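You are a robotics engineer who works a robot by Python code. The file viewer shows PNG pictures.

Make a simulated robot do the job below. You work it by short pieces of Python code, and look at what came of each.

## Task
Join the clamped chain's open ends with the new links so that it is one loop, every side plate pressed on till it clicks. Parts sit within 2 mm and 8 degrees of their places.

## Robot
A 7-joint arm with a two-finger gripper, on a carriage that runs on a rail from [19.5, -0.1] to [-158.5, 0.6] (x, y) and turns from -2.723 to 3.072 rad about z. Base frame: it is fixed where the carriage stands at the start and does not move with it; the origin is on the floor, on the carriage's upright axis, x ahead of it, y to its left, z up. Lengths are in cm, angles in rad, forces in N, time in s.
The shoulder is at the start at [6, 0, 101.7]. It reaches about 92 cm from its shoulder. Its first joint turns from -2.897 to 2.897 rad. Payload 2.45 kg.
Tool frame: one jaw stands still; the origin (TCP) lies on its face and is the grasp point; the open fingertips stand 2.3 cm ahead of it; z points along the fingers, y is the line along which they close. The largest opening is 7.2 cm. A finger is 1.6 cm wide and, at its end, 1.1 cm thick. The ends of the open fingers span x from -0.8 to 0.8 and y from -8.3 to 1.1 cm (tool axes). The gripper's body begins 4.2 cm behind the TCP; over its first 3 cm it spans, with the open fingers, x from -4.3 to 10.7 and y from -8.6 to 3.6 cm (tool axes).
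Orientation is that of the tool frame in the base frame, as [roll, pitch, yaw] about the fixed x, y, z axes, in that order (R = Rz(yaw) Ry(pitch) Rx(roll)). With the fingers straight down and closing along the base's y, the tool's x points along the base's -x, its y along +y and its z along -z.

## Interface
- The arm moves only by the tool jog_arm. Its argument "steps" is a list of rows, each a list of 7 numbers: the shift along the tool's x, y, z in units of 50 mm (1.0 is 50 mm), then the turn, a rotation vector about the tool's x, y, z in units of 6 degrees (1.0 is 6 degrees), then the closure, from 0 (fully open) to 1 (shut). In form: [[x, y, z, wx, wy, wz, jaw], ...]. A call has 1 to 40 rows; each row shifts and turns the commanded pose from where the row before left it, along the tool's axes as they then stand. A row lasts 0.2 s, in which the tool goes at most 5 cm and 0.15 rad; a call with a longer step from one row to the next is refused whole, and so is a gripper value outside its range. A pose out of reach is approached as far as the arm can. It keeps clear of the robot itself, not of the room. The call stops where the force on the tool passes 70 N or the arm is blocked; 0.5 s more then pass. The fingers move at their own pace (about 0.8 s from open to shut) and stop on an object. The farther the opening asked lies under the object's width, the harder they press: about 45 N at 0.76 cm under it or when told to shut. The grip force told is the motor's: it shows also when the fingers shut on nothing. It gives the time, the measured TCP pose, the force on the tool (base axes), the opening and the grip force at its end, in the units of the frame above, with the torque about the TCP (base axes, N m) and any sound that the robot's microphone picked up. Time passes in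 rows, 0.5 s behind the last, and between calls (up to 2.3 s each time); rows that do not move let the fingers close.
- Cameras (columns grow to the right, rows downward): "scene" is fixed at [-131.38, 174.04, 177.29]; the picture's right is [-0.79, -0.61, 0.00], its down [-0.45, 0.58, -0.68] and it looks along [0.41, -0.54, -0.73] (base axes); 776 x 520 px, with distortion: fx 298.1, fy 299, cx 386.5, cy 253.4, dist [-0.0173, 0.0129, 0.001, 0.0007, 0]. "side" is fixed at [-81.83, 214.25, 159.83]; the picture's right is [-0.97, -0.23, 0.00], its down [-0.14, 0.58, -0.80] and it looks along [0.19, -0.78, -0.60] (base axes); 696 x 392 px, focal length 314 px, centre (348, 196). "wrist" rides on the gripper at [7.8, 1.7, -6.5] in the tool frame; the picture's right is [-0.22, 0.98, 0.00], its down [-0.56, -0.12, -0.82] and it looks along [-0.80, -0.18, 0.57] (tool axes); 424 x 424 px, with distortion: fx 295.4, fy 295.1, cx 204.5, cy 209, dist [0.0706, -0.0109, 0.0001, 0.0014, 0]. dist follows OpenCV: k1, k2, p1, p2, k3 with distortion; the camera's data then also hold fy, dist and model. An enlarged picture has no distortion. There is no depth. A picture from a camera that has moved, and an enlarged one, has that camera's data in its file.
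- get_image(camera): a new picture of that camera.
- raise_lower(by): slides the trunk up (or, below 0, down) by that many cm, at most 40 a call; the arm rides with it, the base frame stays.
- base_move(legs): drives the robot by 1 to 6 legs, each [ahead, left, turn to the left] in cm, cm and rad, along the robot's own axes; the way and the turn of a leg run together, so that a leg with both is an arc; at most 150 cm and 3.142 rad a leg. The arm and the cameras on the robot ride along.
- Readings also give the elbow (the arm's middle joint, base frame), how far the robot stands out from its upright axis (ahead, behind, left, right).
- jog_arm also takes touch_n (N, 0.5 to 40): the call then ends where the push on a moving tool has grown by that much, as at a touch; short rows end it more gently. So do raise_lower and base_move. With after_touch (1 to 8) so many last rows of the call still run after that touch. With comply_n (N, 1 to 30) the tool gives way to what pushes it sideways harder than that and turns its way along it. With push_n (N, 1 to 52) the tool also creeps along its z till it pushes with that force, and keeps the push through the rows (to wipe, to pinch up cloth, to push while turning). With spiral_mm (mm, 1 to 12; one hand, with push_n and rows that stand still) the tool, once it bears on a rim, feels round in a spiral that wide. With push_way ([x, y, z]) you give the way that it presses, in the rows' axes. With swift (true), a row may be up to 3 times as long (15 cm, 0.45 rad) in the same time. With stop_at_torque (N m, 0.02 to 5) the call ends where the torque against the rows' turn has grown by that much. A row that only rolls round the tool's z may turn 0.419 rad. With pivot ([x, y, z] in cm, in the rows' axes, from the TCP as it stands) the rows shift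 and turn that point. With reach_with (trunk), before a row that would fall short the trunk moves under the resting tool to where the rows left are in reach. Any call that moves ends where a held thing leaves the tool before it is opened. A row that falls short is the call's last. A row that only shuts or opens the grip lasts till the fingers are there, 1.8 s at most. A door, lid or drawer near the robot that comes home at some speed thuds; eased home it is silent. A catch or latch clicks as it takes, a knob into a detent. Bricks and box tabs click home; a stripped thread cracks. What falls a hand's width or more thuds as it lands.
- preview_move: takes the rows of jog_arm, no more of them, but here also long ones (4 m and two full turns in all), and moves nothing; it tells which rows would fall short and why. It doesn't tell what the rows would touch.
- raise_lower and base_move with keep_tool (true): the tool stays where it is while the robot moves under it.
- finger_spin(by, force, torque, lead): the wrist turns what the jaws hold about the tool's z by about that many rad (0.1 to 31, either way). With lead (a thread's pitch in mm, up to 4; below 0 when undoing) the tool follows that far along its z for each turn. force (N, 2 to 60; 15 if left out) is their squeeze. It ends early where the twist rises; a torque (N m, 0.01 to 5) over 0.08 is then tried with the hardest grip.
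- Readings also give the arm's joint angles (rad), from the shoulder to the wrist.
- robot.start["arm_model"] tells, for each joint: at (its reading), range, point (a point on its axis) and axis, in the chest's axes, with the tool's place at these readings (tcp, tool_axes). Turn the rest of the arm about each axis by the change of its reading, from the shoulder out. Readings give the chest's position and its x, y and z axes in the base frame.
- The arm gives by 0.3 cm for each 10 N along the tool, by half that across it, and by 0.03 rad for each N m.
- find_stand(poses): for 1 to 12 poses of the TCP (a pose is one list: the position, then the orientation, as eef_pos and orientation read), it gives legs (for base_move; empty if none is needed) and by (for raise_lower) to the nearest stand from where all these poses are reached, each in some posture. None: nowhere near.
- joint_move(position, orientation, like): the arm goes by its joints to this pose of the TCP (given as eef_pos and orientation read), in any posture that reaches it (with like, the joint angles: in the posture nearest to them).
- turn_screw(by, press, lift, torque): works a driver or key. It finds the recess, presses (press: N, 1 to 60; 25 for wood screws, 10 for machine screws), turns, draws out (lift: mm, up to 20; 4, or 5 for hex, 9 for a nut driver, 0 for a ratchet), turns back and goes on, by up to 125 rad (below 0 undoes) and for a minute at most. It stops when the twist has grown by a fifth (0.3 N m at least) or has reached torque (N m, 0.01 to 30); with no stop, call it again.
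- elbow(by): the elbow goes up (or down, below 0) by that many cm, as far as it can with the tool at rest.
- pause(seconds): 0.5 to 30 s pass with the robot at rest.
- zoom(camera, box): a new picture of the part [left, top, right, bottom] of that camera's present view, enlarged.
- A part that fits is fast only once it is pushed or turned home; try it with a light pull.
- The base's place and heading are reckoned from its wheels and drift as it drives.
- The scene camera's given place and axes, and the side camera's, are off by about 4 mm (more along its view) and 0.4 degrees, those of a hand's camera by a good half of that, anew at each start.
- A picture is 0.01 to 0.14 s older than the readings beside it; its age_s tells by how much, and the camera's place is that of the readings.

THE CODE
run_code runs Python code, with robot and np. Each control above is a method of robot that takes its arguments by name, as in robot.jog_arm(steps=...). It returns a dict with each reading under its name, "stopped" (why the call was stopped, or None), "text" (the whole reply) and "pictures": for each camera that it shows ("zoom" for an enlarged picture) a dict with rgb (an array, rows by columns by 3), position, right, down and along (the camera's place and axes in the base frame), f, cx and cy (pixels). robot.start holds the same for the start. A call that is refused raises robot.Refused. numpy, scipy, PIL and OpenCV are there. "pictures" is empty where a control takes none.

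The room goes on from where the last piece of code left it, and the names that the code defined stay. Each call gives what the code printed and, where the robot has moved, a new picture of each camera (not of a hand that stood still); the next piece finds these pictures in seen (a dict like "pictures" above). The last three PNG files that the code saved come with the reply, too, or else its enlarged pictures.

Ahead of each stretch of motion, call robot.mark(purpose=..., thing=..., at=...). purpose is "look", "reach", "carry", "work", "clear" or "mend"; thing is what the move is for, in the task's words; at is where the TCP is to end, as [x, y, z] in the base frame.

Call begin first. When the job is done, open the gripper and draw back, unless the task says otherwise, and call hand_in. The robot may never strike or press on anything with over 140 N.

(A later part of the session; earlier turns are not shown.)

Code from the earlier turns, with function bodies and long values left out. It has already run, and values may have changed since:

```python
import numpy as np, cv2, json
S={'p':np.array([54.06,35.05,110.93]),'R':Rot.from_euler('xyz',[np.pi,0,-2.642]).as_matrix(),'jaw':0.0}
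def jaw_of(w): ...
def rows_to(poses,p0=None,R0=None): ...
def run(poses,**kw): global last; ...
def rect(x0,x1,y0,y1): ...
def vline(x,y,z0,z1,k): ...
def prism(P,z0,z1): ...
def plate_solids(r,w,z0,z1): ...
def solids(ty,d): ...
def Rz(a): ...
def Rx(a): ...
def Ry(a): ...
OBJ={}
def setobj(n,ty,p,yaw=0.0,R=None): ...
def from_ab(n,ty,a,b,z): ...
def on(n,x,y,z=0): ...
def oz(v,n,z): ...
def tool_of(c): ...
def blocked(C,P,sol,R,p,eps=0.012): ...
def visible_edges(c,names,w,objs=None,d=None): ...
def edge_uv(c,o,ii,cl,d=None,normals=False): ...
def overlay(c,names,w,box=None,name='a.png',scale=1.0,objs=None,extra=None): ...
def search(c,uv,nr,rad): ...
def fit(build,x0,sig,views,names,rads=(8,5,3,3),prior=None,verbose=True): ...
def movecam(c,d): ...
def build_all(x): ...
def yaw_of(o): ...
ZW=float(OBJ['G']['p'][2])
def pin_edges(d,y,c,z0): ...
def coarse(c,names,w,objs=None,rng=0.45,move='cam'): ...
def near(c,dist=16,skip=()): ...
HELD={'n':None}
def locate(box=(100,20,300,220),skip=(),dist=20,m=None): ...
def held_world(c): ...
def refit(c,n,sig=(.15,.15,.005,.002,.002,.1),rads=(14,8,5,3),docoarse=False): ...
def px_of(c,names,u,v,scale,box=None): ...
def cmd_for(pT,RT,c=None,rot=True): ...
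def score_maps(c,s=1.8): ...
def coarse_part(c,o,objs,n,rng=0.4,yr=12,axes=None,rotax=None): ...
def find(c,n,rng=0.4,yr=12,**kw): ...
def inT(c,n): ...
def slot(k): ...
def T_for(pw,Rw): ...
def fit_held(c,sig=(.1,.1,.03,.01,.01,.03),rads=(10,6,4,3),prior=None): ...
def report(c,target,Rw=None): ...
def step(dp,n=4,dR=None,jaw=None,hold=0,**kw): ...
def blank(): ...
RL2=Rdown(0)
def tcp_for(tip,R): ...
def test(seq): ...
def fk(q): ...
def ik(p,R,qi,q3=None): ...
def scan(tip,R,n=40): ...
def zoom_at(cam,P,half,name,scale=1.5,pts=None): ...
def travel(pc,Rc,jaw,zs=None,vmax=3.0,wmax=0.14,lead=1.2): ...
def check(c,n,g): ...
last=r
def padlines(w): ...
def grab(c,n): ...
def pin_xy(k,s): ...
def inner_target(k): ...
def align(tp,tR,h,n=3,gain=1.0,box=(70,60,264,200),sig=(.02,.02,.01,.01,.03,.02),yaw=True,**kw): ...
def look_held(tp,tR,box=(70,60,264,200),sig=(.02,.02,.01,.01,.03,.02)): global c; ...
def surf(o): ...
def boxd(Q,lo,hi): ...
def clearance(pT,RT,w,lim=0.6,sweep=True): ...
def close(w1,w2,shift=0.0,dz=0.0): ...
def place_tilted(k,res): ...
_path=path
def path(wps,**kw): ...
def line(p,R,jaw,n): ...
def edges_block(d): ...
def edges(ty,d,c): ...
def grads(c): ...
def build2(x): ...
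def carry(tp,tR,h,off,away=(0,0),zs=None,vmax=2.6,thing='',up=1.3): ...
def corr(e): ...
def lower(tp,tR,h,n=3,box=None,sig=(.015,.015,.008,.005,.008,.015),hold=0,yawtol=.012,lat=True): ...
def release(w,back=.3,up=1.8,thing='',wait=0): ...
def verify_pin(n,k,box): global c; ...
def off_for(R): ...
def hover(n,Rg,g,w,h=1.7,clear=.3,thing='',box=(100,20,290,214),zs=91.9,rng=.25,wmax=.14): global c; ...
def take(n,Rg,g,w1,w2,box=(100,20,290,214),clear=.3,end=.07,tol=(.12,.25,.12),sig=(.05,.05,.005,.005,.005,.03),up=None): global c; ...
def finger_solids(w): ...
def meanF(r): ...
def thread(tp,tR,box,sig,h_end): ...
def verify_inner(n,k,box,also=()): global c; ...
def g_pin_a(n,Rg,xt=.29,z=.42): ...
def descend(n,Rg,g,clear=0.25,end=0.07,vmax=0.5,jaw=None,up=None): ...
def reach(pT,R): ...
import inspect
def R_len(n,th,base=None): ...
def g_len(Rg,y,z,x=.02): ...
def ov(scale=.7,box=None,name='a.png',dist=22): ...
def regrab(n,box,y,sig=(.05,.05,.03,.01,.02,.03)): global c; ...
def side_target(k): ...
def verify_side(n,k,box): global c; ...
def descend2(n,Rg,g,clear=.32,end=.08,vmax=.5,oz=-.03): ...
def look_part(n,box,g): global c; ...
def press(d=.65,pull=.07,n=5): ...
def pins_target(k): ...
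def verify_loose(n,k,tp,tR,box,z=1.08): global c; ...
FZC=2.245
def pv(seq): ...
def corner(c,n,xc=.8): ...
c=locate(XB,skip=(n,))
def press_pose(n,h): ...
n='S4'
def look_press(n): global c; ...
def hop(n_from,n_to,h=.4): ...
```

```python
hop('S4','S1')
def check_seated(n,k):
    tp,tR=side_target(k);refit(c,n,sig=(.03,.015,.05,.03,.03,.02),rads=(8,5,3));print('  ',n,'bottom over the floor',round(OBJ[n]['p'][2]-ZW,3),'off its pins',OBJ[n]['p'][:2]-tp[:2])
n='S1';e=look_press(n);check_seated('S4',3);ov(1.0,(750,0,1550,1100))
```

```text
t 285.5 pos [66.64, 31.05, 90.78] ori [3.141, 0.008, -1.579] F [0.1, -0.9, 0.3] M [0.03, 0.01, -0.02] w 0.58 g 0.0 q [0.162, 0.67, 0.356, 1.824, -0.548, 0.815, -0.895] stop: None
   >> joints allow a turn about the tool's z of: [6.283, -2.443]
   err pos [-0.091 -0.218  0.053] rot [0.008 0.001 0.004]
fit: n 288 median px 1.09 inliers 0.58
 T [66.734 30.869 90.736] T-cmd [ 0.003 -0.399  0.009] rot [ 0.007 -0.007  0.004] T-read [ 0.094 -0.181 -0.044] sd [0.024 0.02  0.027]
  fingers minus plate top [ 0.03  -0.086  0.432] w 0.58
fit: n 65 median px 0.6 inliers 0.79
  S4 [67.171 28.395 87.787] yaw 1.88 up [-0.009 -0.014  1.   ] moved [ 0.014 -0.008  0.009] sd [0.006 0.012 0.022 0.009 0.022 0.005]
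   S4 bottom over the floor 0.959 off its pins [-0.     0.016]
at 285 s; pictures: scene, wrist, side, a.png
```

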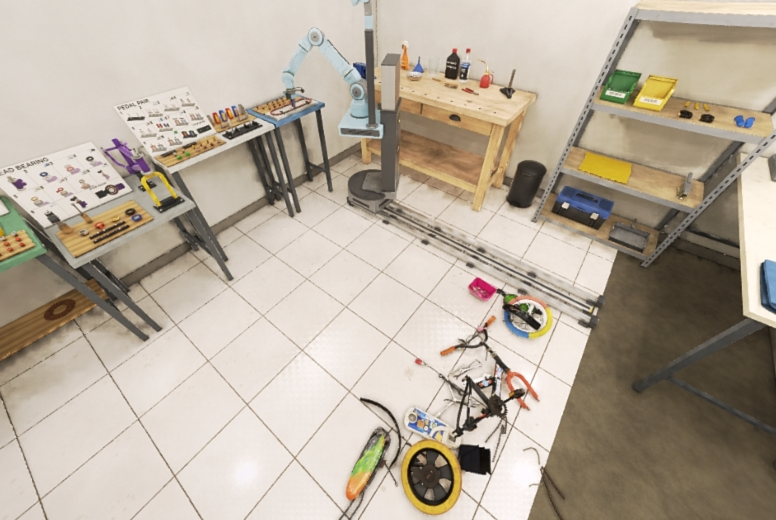

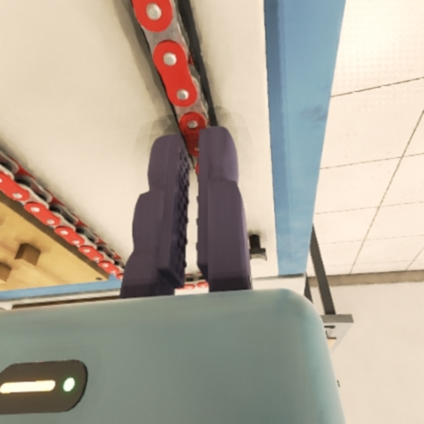

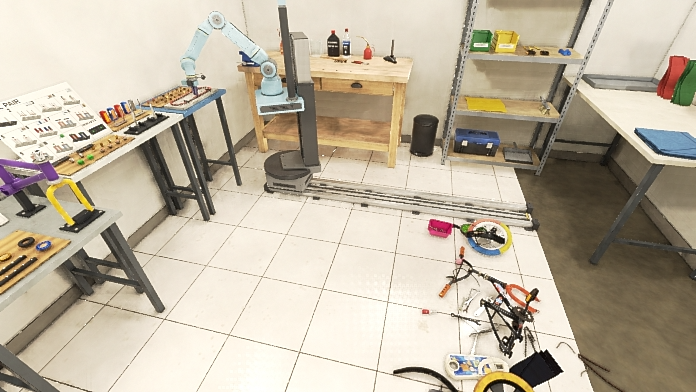

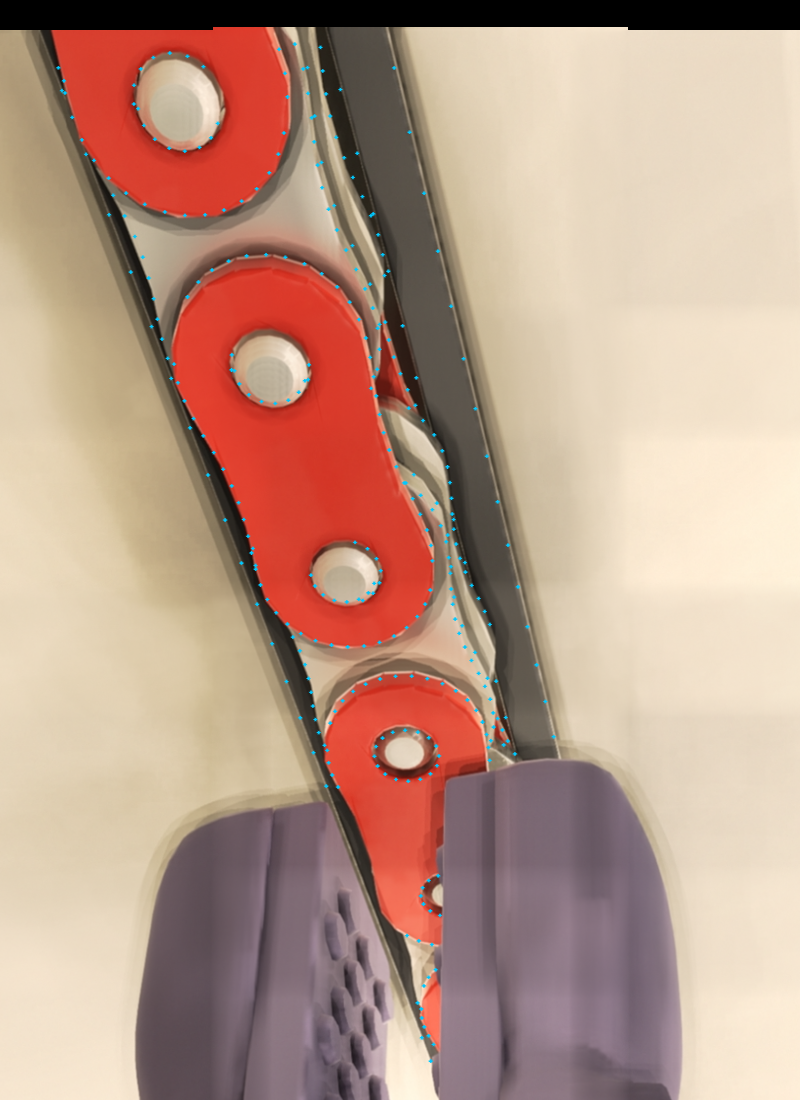

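```python
def press_top(e,d=.67):
    p0=S['p'].copy();R=S['R'];j=S['jaw'];p1=p0+np.r_[corr(e),-(e[2]-.02)]
    robot.mark(purpose='work',thing='side plate',at=[float(v) for v in p1-[0,0,.15]])
    pl=[(p0+(p1-p0)*np.array([1,1,s]),R,j) for s in(.4,.75,1.)]+[(p1-[0,0,d*s],R,j) for s in(.2,.4,.6,.8,1.,1.)]
    r=run(pl);return 'snap' in r['text']
ok=press_top(e);print(ok)
e=look_press(n);ov(1.5,(850,450,1450,1100),name='b.png')
if ok:
    hop('S1','S6');n='S6';e=look_press(n);check_seated('S1',4);ov(1.0,(750,0,1550,1100))
```

```text
t 287.4 pos [66.45, 31.19, 90.23] ori [-3.137, 0.007, -1.58] F [-0.4, 0.1, 12.6] M [-0.04, -0.02, 0.03] w 0.58 g 0.3 q [0.154, 0.681, 0.349, 1.826, -0.55, 0.798, -0.881] stop: None
   >> joints allow a turn about the tool's z of: [6.283, -2.443]
   >> heard: snap
   err pos [-0.267 -0.129  0.585] rot [ 0.007 -0.005  0.003]
True
fit: n 257 median px 0.99 inliers 0.57
 T [66.654 31.01  90.163] T-cmd [-0.063 -0.309  0.519] rot [ 0.007 -0.012  0.003] T-read [ 0.204 -0.18  -0.067] sd [0.022 0.02  0.025]
  fingers minus plate top [-0.037  0.054 -0.138] w 0.58
t 289.1 pos [66.71, 33.56, 90.74] ori [-3.139, 0.008, -1.58] F [0.3, 1.1, 0.8] M [0.0, 0.0, -0.03] w 0.58 g 0.0 q [0.129, 0.7, 0.374, 1.768, -0.576, 0.855, -0.86] stop: None
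   >> joints allow a turn about the tool's z of: [6.109, -2.443]
   err pos [-0.054 -0.23   0.027] rot [ 0.008 -0.003  0.003]
fit: n 293 median px 0.87 inliers 0.64
 T [66.734 33.405 90.738] T-cmd [-0.03  -0.385  0.025] rot [ 0.005 -0.007  0.003] T-read [ 0.024 -0.155 -0.002] sd [0.022 0.02  0.027]
  fingers minus plate top [-0.003 -0.077  0.448] w 0.58
fit: n 71 median px 0.68 inliers 0.77
  S1 [67.142 30.94  87.787] yaw -0.31 up [-0.011 -0.012  1.   ] moved [ 0.017 -0.008  0.009] sd [0.006 0.012 0.022 0.009 0.022 0.006]
   S1 bottom over the floor 0.959 off its pins [-0.005 -0.019]
at 289 s; pictures: scene, wrist, side, b.png, a.png
```

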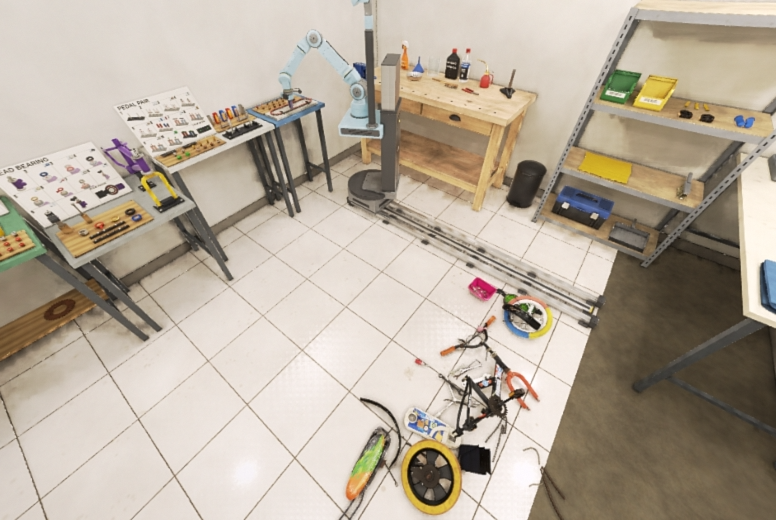

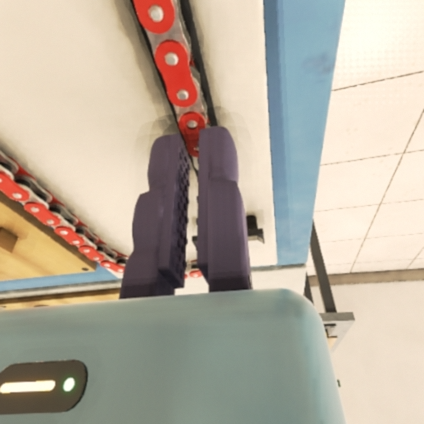

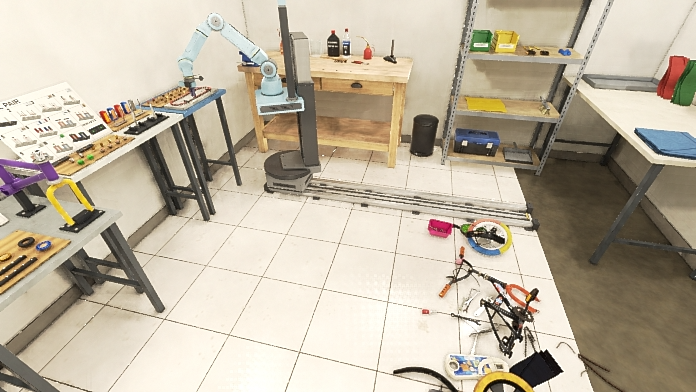

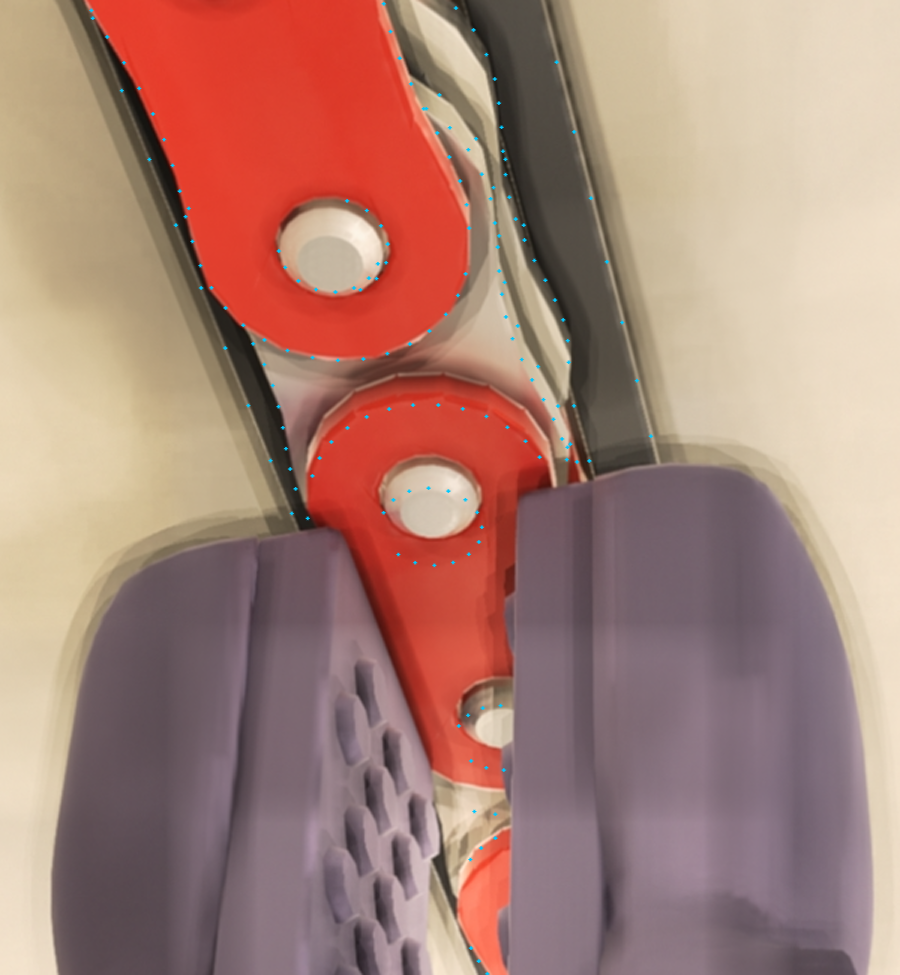

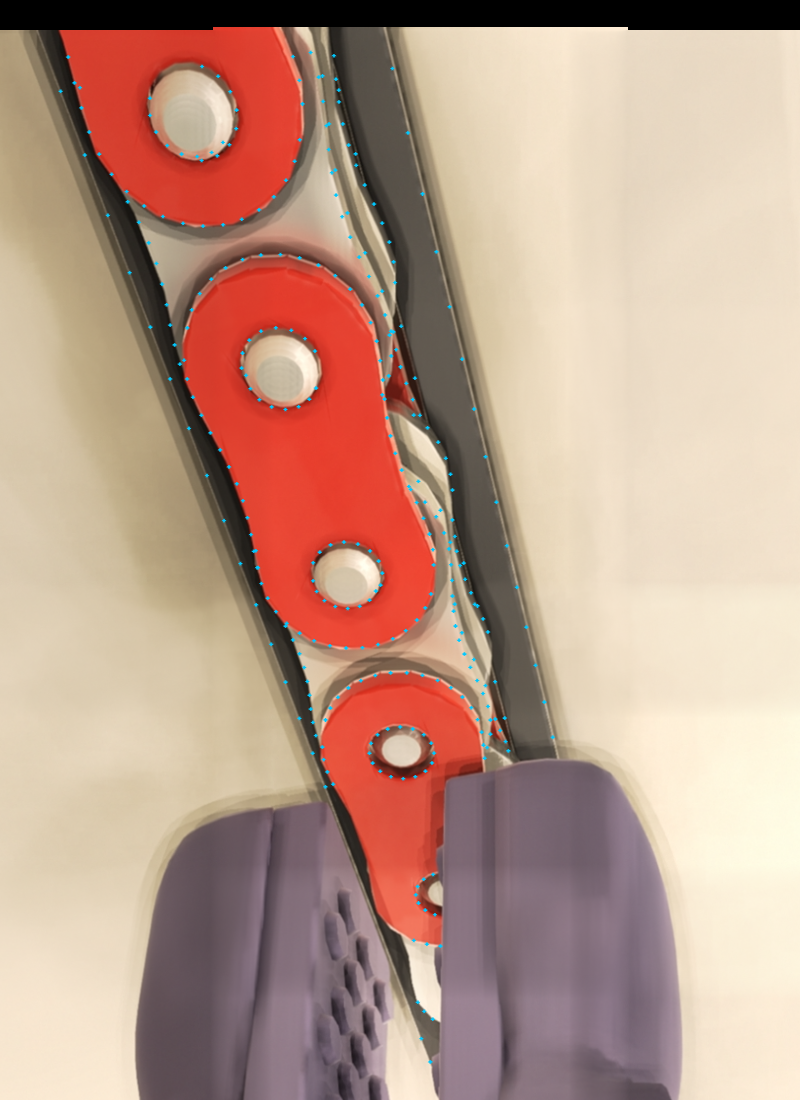

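```python
ok=press_top(e);print(ok)
e=look_press(n);ov(1.5,(850,450,1450,1100),name='b.png')
if ok:
    o=OBJ['S6'];o['p']=np.r_[o['p'][:2],ZW+.95];o['R']=Rz(yaw_of(o))
    n='S8';Rg=R_len(n,29,RL2);uo=Rz(yaw_of(OBJ[n]))@[1,0,0]
    g=np.array([-.76,-1.275,FZC])+Rg.T@(.19*uo+[0,0,.12]);pT=OBJ[n]['p']-Rg@g;print(g,reach(pT,Rg),reach(pT+[0,0,1.4],Rg),clearance(pT,Rg,3.1))
    HELD.update(p=g,R=Rg.T@OBJ[n]['R']);tp,tR=side_target(6);pT2,RT2=T_for(tp+[0,0,.4],tR)
    print(pv([(S['p']+[0,0,2.2],S['R']),(pT+[0,0,1.4]-off_for(Rg),Rg),(pT-off_for(Rg),Rg),(pT+[0,0,2]-off_for(Rg),Rg),(pT2+[0,0,1.5]-off_for(RT2),RT2),(pT2-off_for(RT2),RT2)]))
```

```text
t 291.0 pos [66.59, 33.62, 90.25] ori [-3.136, 0.006, -1.579] F [0.1, -0.2, 11.3] M [-0.08, -0.03, -0.02] w 0.58 g 0.1 q [0.12, 0.71, 0.367, 1.768, -0.578, 0.84, -0.846] stop: None
   >> joints allow a turn about the tool's z of: [6.109, -2.443]
   >> heard: snap
   err pos [-0.175 -0.212  0.635] rot [ 0.006 -0.006  0.004]
True
fit: n 275 median px 0.98 inliers 0.61
 T [66.702 33.523 90.175] T-cmd [-0.063 -0.309  0.56 ] rot [ 0.007 -0.012  0.003] T-read [ 0.112 -0.097 -0.075] sd [0.021 0.021 0.025]
  fingers minus plate top [-0.024  0.045 -0.114] w 0.58
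[-0.536 -1.275  2.232] 72.69 72.78 [('c8', 'fix', 0.43), ('S8', 'fix', 0.06)]
every row is in reach
at 291 s; pictures: scene, wrist, side, b.png
```

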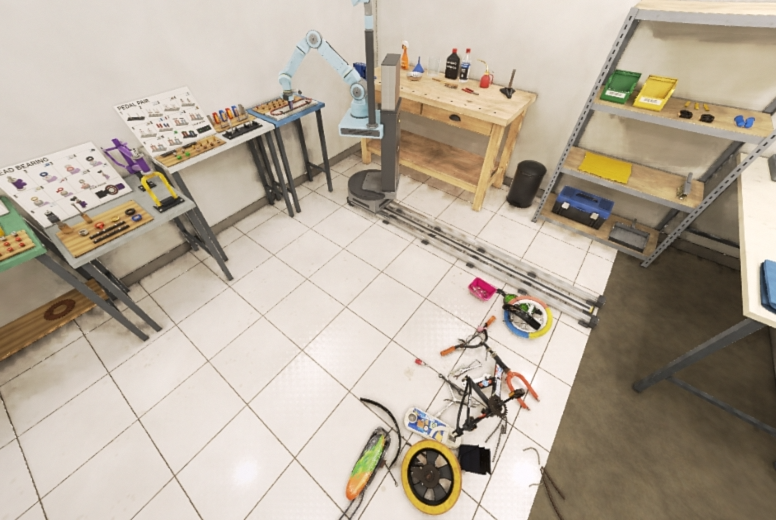

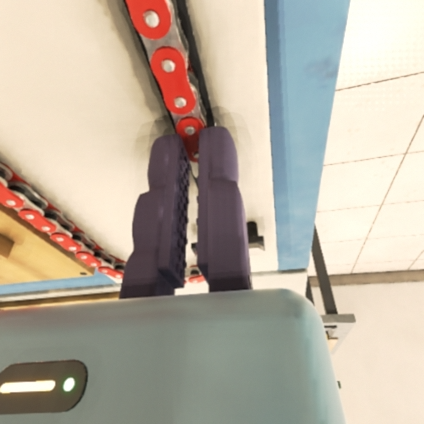

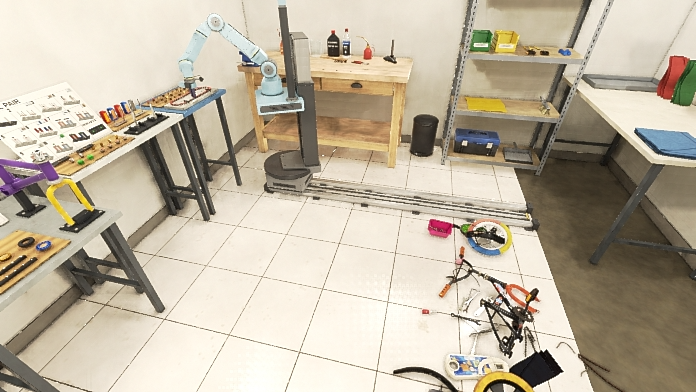

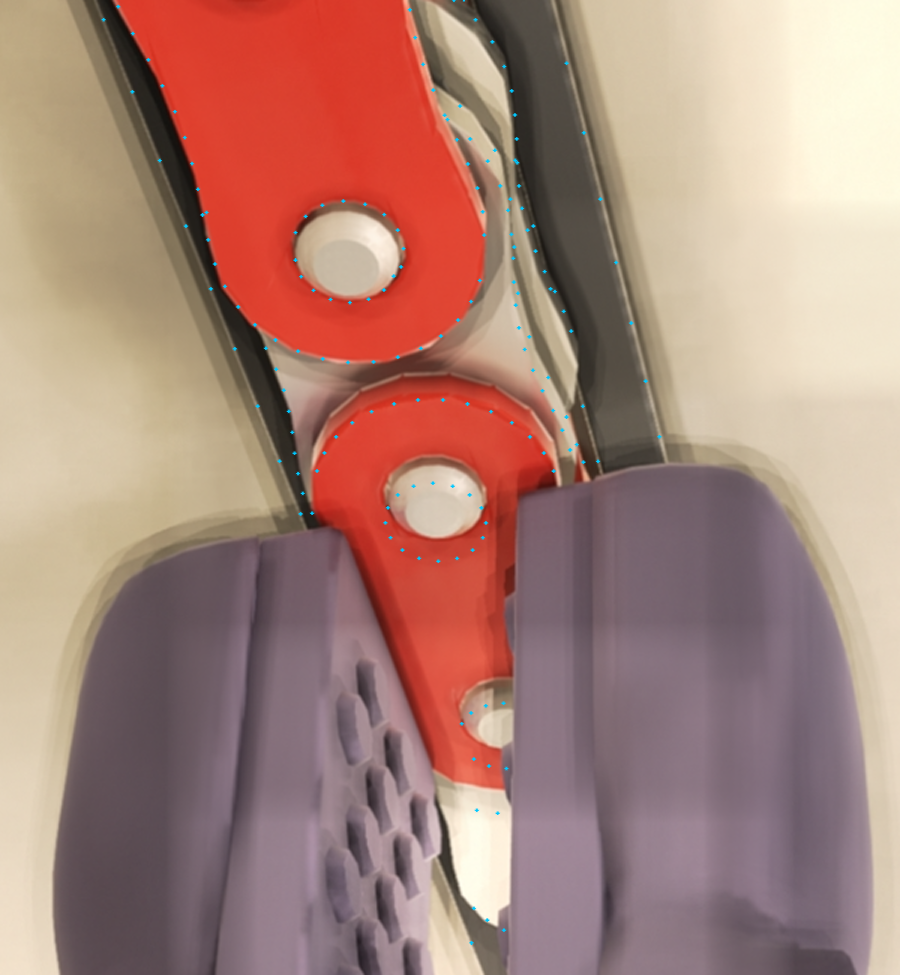

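```python
def hover2(n,Rg,g,w,h,clear,box,lift=1.1,thing='side plate',off=None):
    global c
    o=OBJ[n];pT=o['p']-Rg@(g+[0,-clear,0]);print('clearance',clearance(pT,Rg,w));pc=pT+[0,0,h]-(off_for(Rg) if off is None else off)
    p0=S['p'].copy();pl=line(p0+[0,0,lift],S['R'],S['jaw'],2);S['p']=p0+[0,0,lift]
    try: pl+=travel(pc,Rg,jaw_of(w),zs=max(92.0,pc[2]))
    finally: S['p']=p0
    r=robot.preview_move(steps=rows_to(pl));assert r['text'].startswith('every'),r['text']
    robot.mark(purpose='reach',thing=thing,at=[float(v) for v in pc-[0,0,h]]);run(pl)
    c=locate(box,skip=(n,));return find(c,n,rng=.25,yr=6)
ZB2=(0,0,424,290)
hover2(n,Rg,g,3.1,1.3,.35,ZB2)
ov(.6);check(c,n,g)
```

```text
clearance [('S8', 'fix', 0.41), ('S8', 'mov', 0.38)]
t 294.8 pos [92.16, 44.59, 90.98] ori [-3.133, -0.504, -0.012] F [-0.1, 0.2, 0.0] M [-0.03, 0.0, -0.01] w 3.1 g 0.2 q [-0.026, 1.272, 0.384, 0.548, -1.089, 1.176, -2.573] stop: None
   >> joints allow a turn about the tool's z of: [5.76, -0.349]
   err pos [-0.224 -0.043  0.235] rot [0.008 0.002 0.002]
fit: n 160 median px 0.63 inliers 0.65
 T [92.556 44.362 90.877] T-cmd [ 0.172 -0.272  0.133] rot [ 0.008 -0.003  0.003] T-read [ 0.396 -0.228 -0.103] sd [0.028 0.029 0.024]
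fit: n 78 median px 0.56 inliers 0.79
  S8 [93.276 45.967 87.22 ] yaw -0.53 up [0. 0. 1.] moved [-0.001  0.005 -0.   ] sd [0.004 0.005 0.005 0.002 0.002 0.006]
  total move [ 0.009 -0.005 -0.   ]
  in tool [-1.169 -1.582  3.55 ] minus grip [-0.633 -0.307  1.318]
at 295 s; pictures: scene, wrist, side, a.png
```

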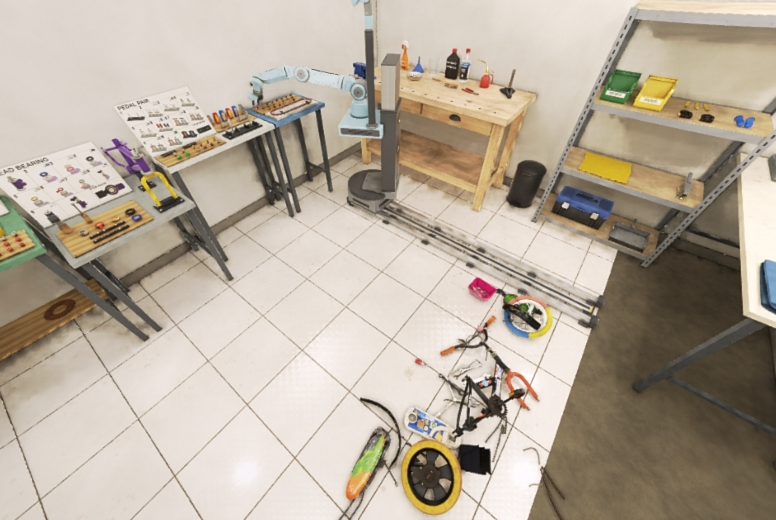

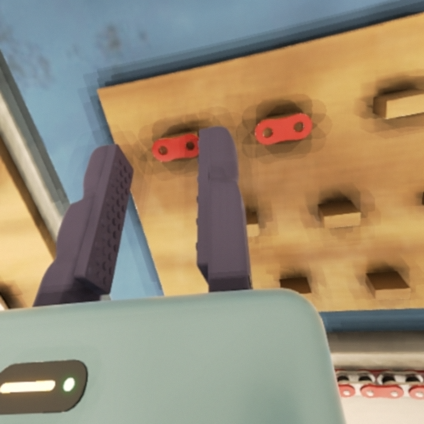

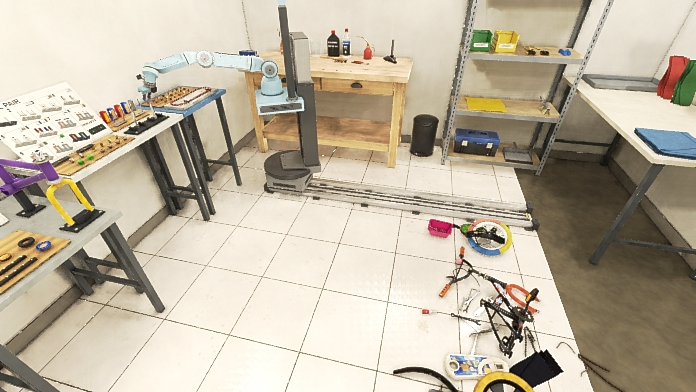

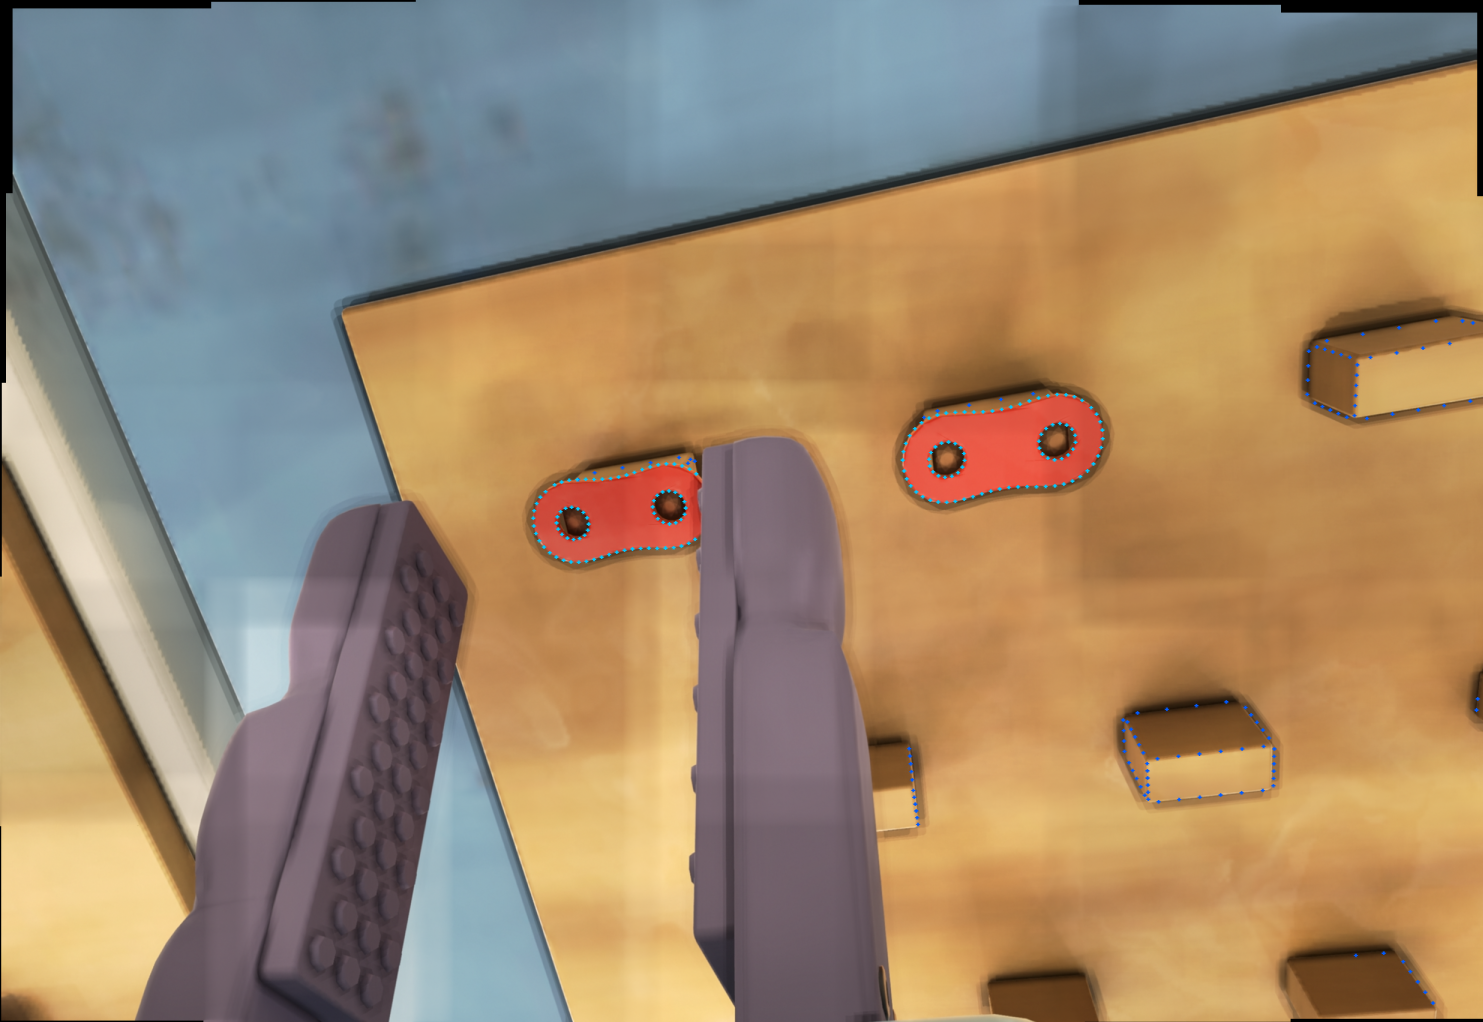

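```python
refit(c,'S7',sig=(.03,.03,.003,.002,.002,.02),rads=(5,4,3))
descend2(n,Rg,g,clear=.35,end=.06,oz=.10)
q=look_part(n,ZB2,g);cc=corner(c,n,-.76)
ov(1.2,(500,600,1500,1250))
```

```text
fit: n 84 median px 0.41 inliers 0.85
  S7 [93.25  41.279 87.22 ] yaw -0.38 up [-0. -0.  1.] moved [ 0.    -0.001  0.   ] sd [0.003 0.004 0.003 0.002 0.002 0.005]
t 296.6 pos [92.24, 45.07, 89.64] ori [-3.133, -0.504, -0.012] F [0.5, -0.1, -1.2] M [-0.01, 0.01, 0.01] w 3.1 g 0.1 q [-0.037, 1.304, 0.38, 0.515, -1.089, 1.173, -2.573] stop: None
   >> joints allow a turn about the tool's z of: [5.76, -0.349]
   err pos [-0.236  0.195  0.316] rot [0.008 0.002 0.002]
fit: n 158 median px 0.72 inliers 0.66
 T [92.618 44.727 89.577] T-cmd [ 0.142 -0.148  0.254] rot [ 0.011 -0.003  0.004] T-read [ 0.378 -0.343 -0.063] sd [0.023 0.027 0.024]
fit: n 37 median px 0.95 inliers 0.41
  S8 [93.247 45.955 87.22 ] yaw -1.02 up [0. 0. 1.] moved [-0.029 -0.012  0.   ] sd [0.005 0.013 0.003 0.002 0.002 0.009]
  in tool [-0.614 -1.205  2.373] minus grip [-0.078  0.07   0.141]
  low corners: plate axis beyond them by, height over its bottom [(np.float64(0.177), np.float64(0.027)), (np.float64(0.203), np.float64(0.053))]
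at 297 s; pictures: scene, wrist, side, a.png
```

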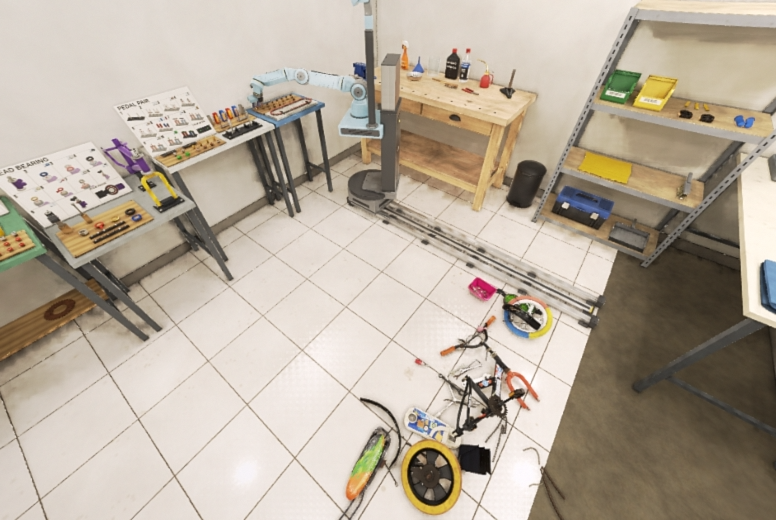

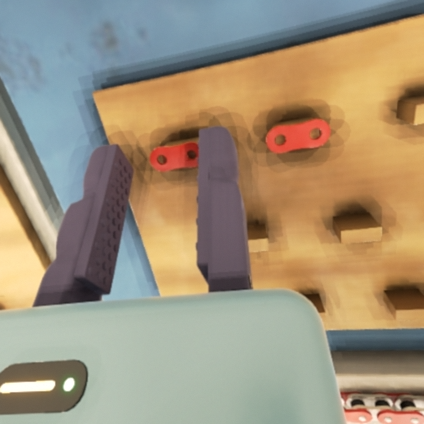

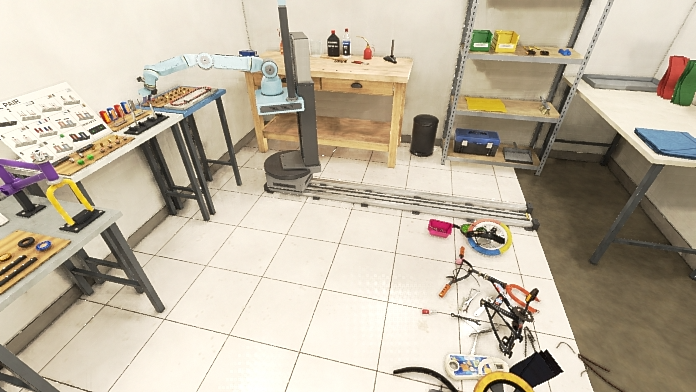

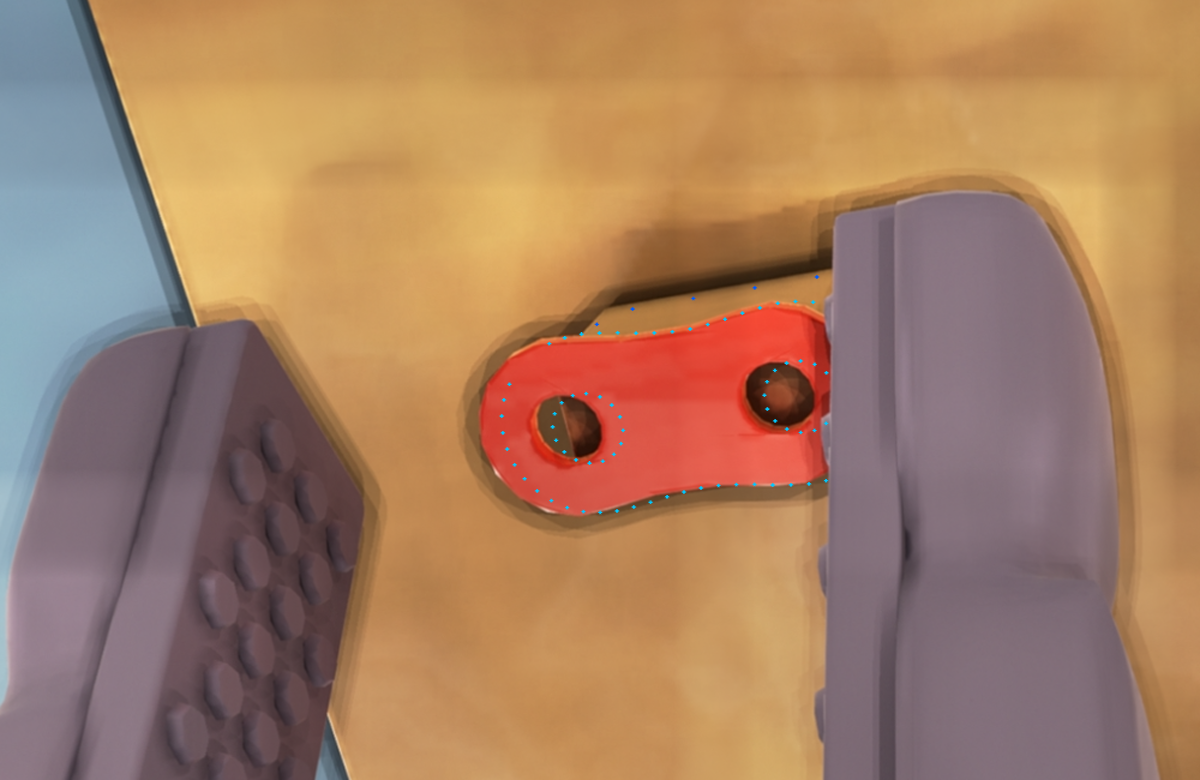

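```python
find(c,n,rng=.2,yr=4);check(c,n,g);corner(c,n,-.76)
r=step([0,-.04,-.12],n=2,hold=1)
c=locate(ZB2,skip=(n,));find(c,n,rng=.1,yr=3);check(c,n,g);cc=corner(c,n,-.76)
ov(1.2,(500,600,1500,1250))
```

```text
fit: n 71 median px 0.51 inliers 0.71
  S8 [93.255 46.089 87.22 ] yaw -0.84 up [0. 0. 1.] moved [ 0.008 -0.006  0.   ] sd [0.004 0.005 0.005 0.002 0.002 0.006]
  total move [0.008 0.134 0.   ]
  in tool [-0.608 -1.34   2.378] minus grip [-0.072 -0.065  0.146]
  low corners: plate axis beyond them by, height over its bottom [(np.float64(0.187), np.float64(0.027)), (np.float64(0.206), np.float64(0.053))]
t 297.2 pos [92.25, 44.89, 89.43] ori [-3.133, -0.504, -0.012] F [0.6, 0.2, 0.8] M [0.0, 0.04, -0.01] w 3.1 g 0.1 q [-0.035, 1.306, 0.38, 0.517, -1.087, 1.169, -2.573] stop: None
   >> joints allow a turn about the tool's z of: [5.76, -0.349]
   err pos [-0.226  0.055  0.226] rot [0.008 0.002 0.002]
fit: n 156 median px 0.63 inliers 0.66
 T [92.689 44.639 89.423] T-cmd [ 0.213 -0.197  0.22 ] rot [ 0.007 -0.002  0.005] T-read [ 0.439 -0.251 -0.007] sd [0.022 0.026 0.022]
fit: n 73 median px 0.54 inliers 0.77
  S8 [93.254 46.074 87.22 ] yaw -0.8 up [0. 0. 1.] moved [-0.001  0.005 -0.   ] sd [0.004 0.005 0.005 0.002 0.002 0.006]
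  total move [-0.001 -0.015 -0.   ]
  in tool [-0.589 -1.422  2.206] minus grip [-0.053 -0.147 -0.026]
  low corners: plate axis beyond them by, height over its bottom [(np.float64(0.118), np.float64(-0.127)), (np.float64(0.139), np.float64(-0.11))]
at 297 s; pictures: scene, wrist, side, a.png
```

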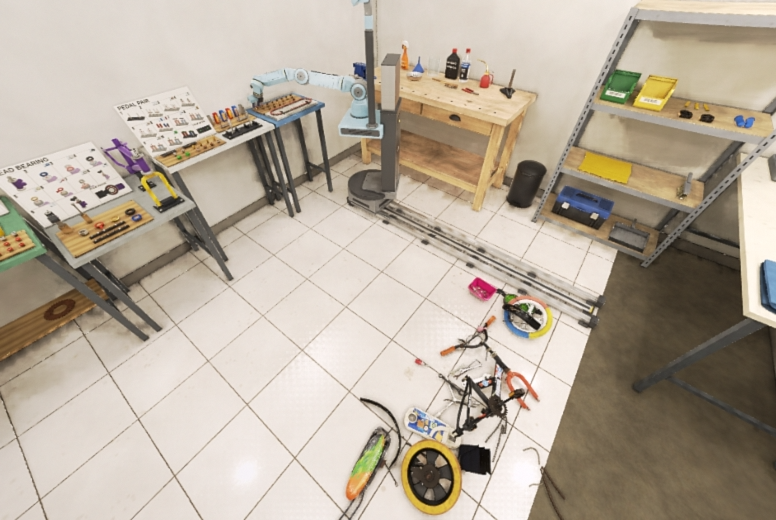

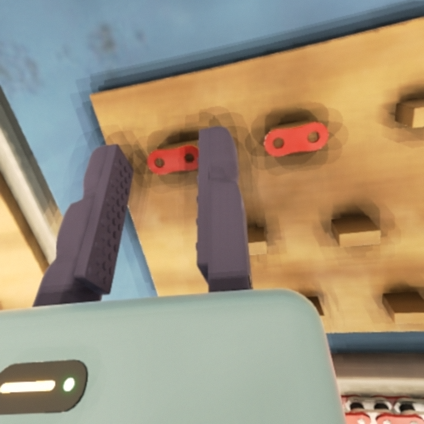

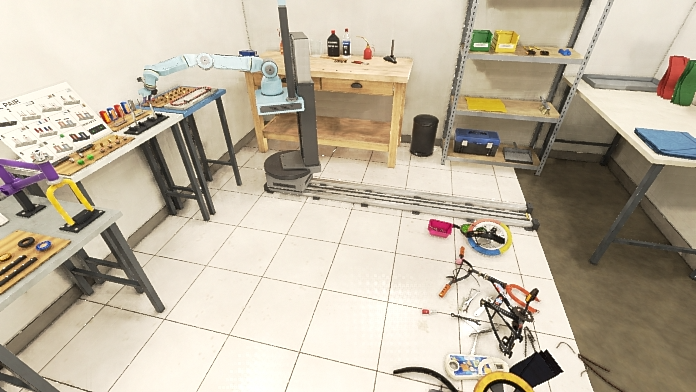

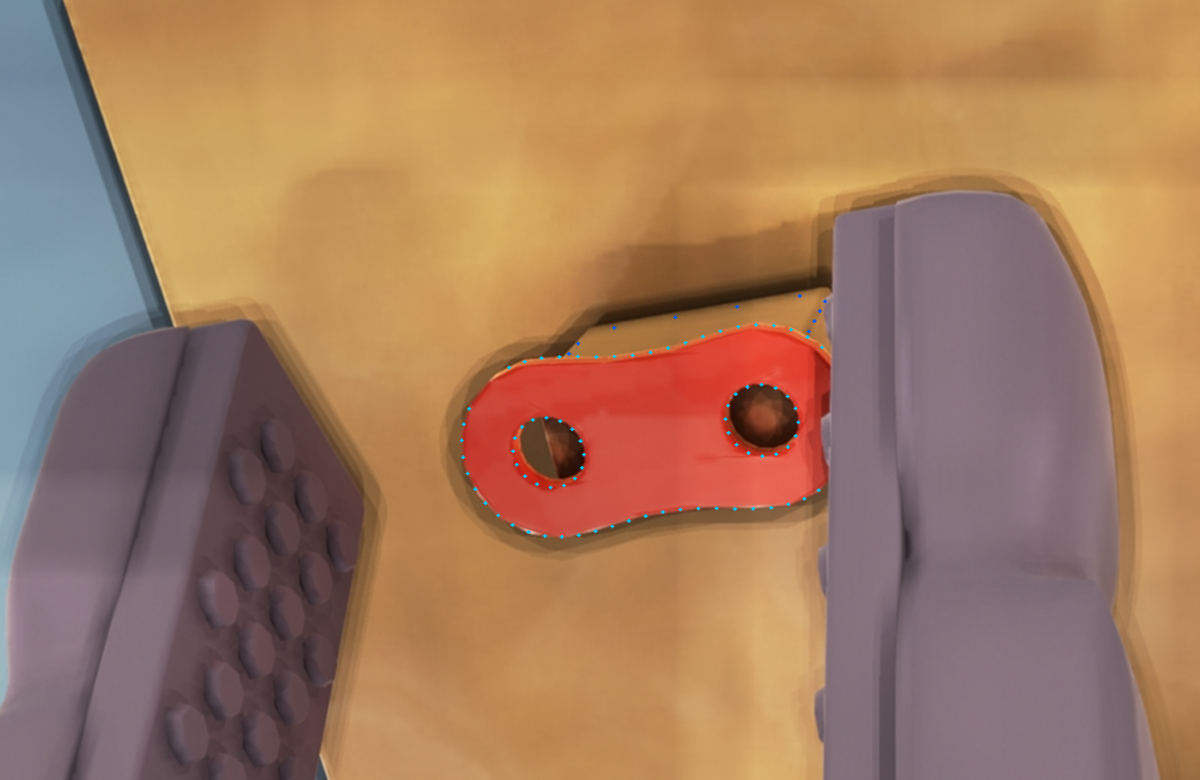

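```python
close(2.65,1.85)
regrab(n,ZB2,-1.29,sig=(.05,.05,.01,.005,.01,.03));corner(c,n,-.76)
ov(1.2,(500,600,1500,1250),name='b.png')
assert 2.1<last['gripper_width']<2.3 and last['grasp_force']>12
k=6;tp,tR=side_target(k);OFFL2=np.array([.22,-.3,.02])
carry(tp+[0,-.02,0],tR,.28+.6,OFFL2,thing='side plate',up=1.3)
L2BOX=(0,80,400,230)
e,w=look_held(tp,tR,L2BOX,(.025,.012,.025,.008,.05,.03));ov(.65)
```

```text
t 298.4 pos [92.27, 44.87, 89.43] ori [-3.136, -0.508, -0.003] F [-0.3, -0.4, 0.4] M [0.0, 0.03, 0.01] w 2.21 g 21.5 q [-0.031, 1.302, 0.384, 0.525, -1.087, 1.161, -2.576] stop: None
   >> mean force: [-0.07, -0.06, -0.14]
   >> joints allow a turn about the tool's z of: [5.76, -0.349]
   err pos [-0.206  0.035  0.226] rot [ 0.005 -0.002  0.01 ]
fit: n 160 median px 0.64 inliers 0.72
 T [92.714 44.616 89.427] T-cmd [ 0.238 -0.219  0.224] rot [ 0.007 -0.003  0.013] T-read [ 0.444 -0.254 -0.003] sd [0.022 0.025 0.021]
fit: n 59 median px 0.67 inliers 0.66
  S8 [93.279 45.888 87.219] yaw -0.53 up [ 0. -0.  1.] moved [ 0.004 -0.015 -0.   ] sd [0.005 0.007 0.01  0.005 0.01  0.007]
  total move [ 0.024 -0.035 -0.   ]
  in tool [-0.585 -1.255  2.213] minus grip [-0.049  0.02  -0.019]
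  low corners: plate axis beyond them by, height over its bottom [(np.float64(0.123), np.float64(-0.121)), (np.float64(0.151), np.float64(-0.106))]
t 301.8 pos [66.23, 34.85, 90.92] ori [-3.134, -0.509, -0.003] F [0.8, -0.1, 0.0] M [-0.03, -0.01, -0.04] w 2.21 g 22.0 q [-0.12, 0.614, 0.201, 2.009, -1.454, 0.545, -1.323] stop: None
   >> joints allow a turn about the tool's z of: [6.283, -1.571]
   err pos [-0.145 -0.183  0.093] rot [-0.     0.     0.009]
fit: n 551 median px 0.96 inliers 0.61
 T [66.587 34.68  90.917] T-cmd [ 0.211 -0.353  0.09 ] rot [ 0.005 -0.002  0.009] T-read [ 0.357 -0.17  -0.003] sd [0.028 0.025 0.011]
fit: n 66 median px 0.47 inliers 0.88
  held [-0.579 -1.251  2.225] d [ 0.006  0.004  0.012  0.    -0.001 -0.004] sd [0.015 0.007 0.015 0.007 0.032 0.01 ]
  PART-TARGET [-0.005 -0.061  0.95 ] rot deg [ 0.16  -0.072  0.765]
at 302 s; pictures: scene, wrist, side, b.png, a.png
```

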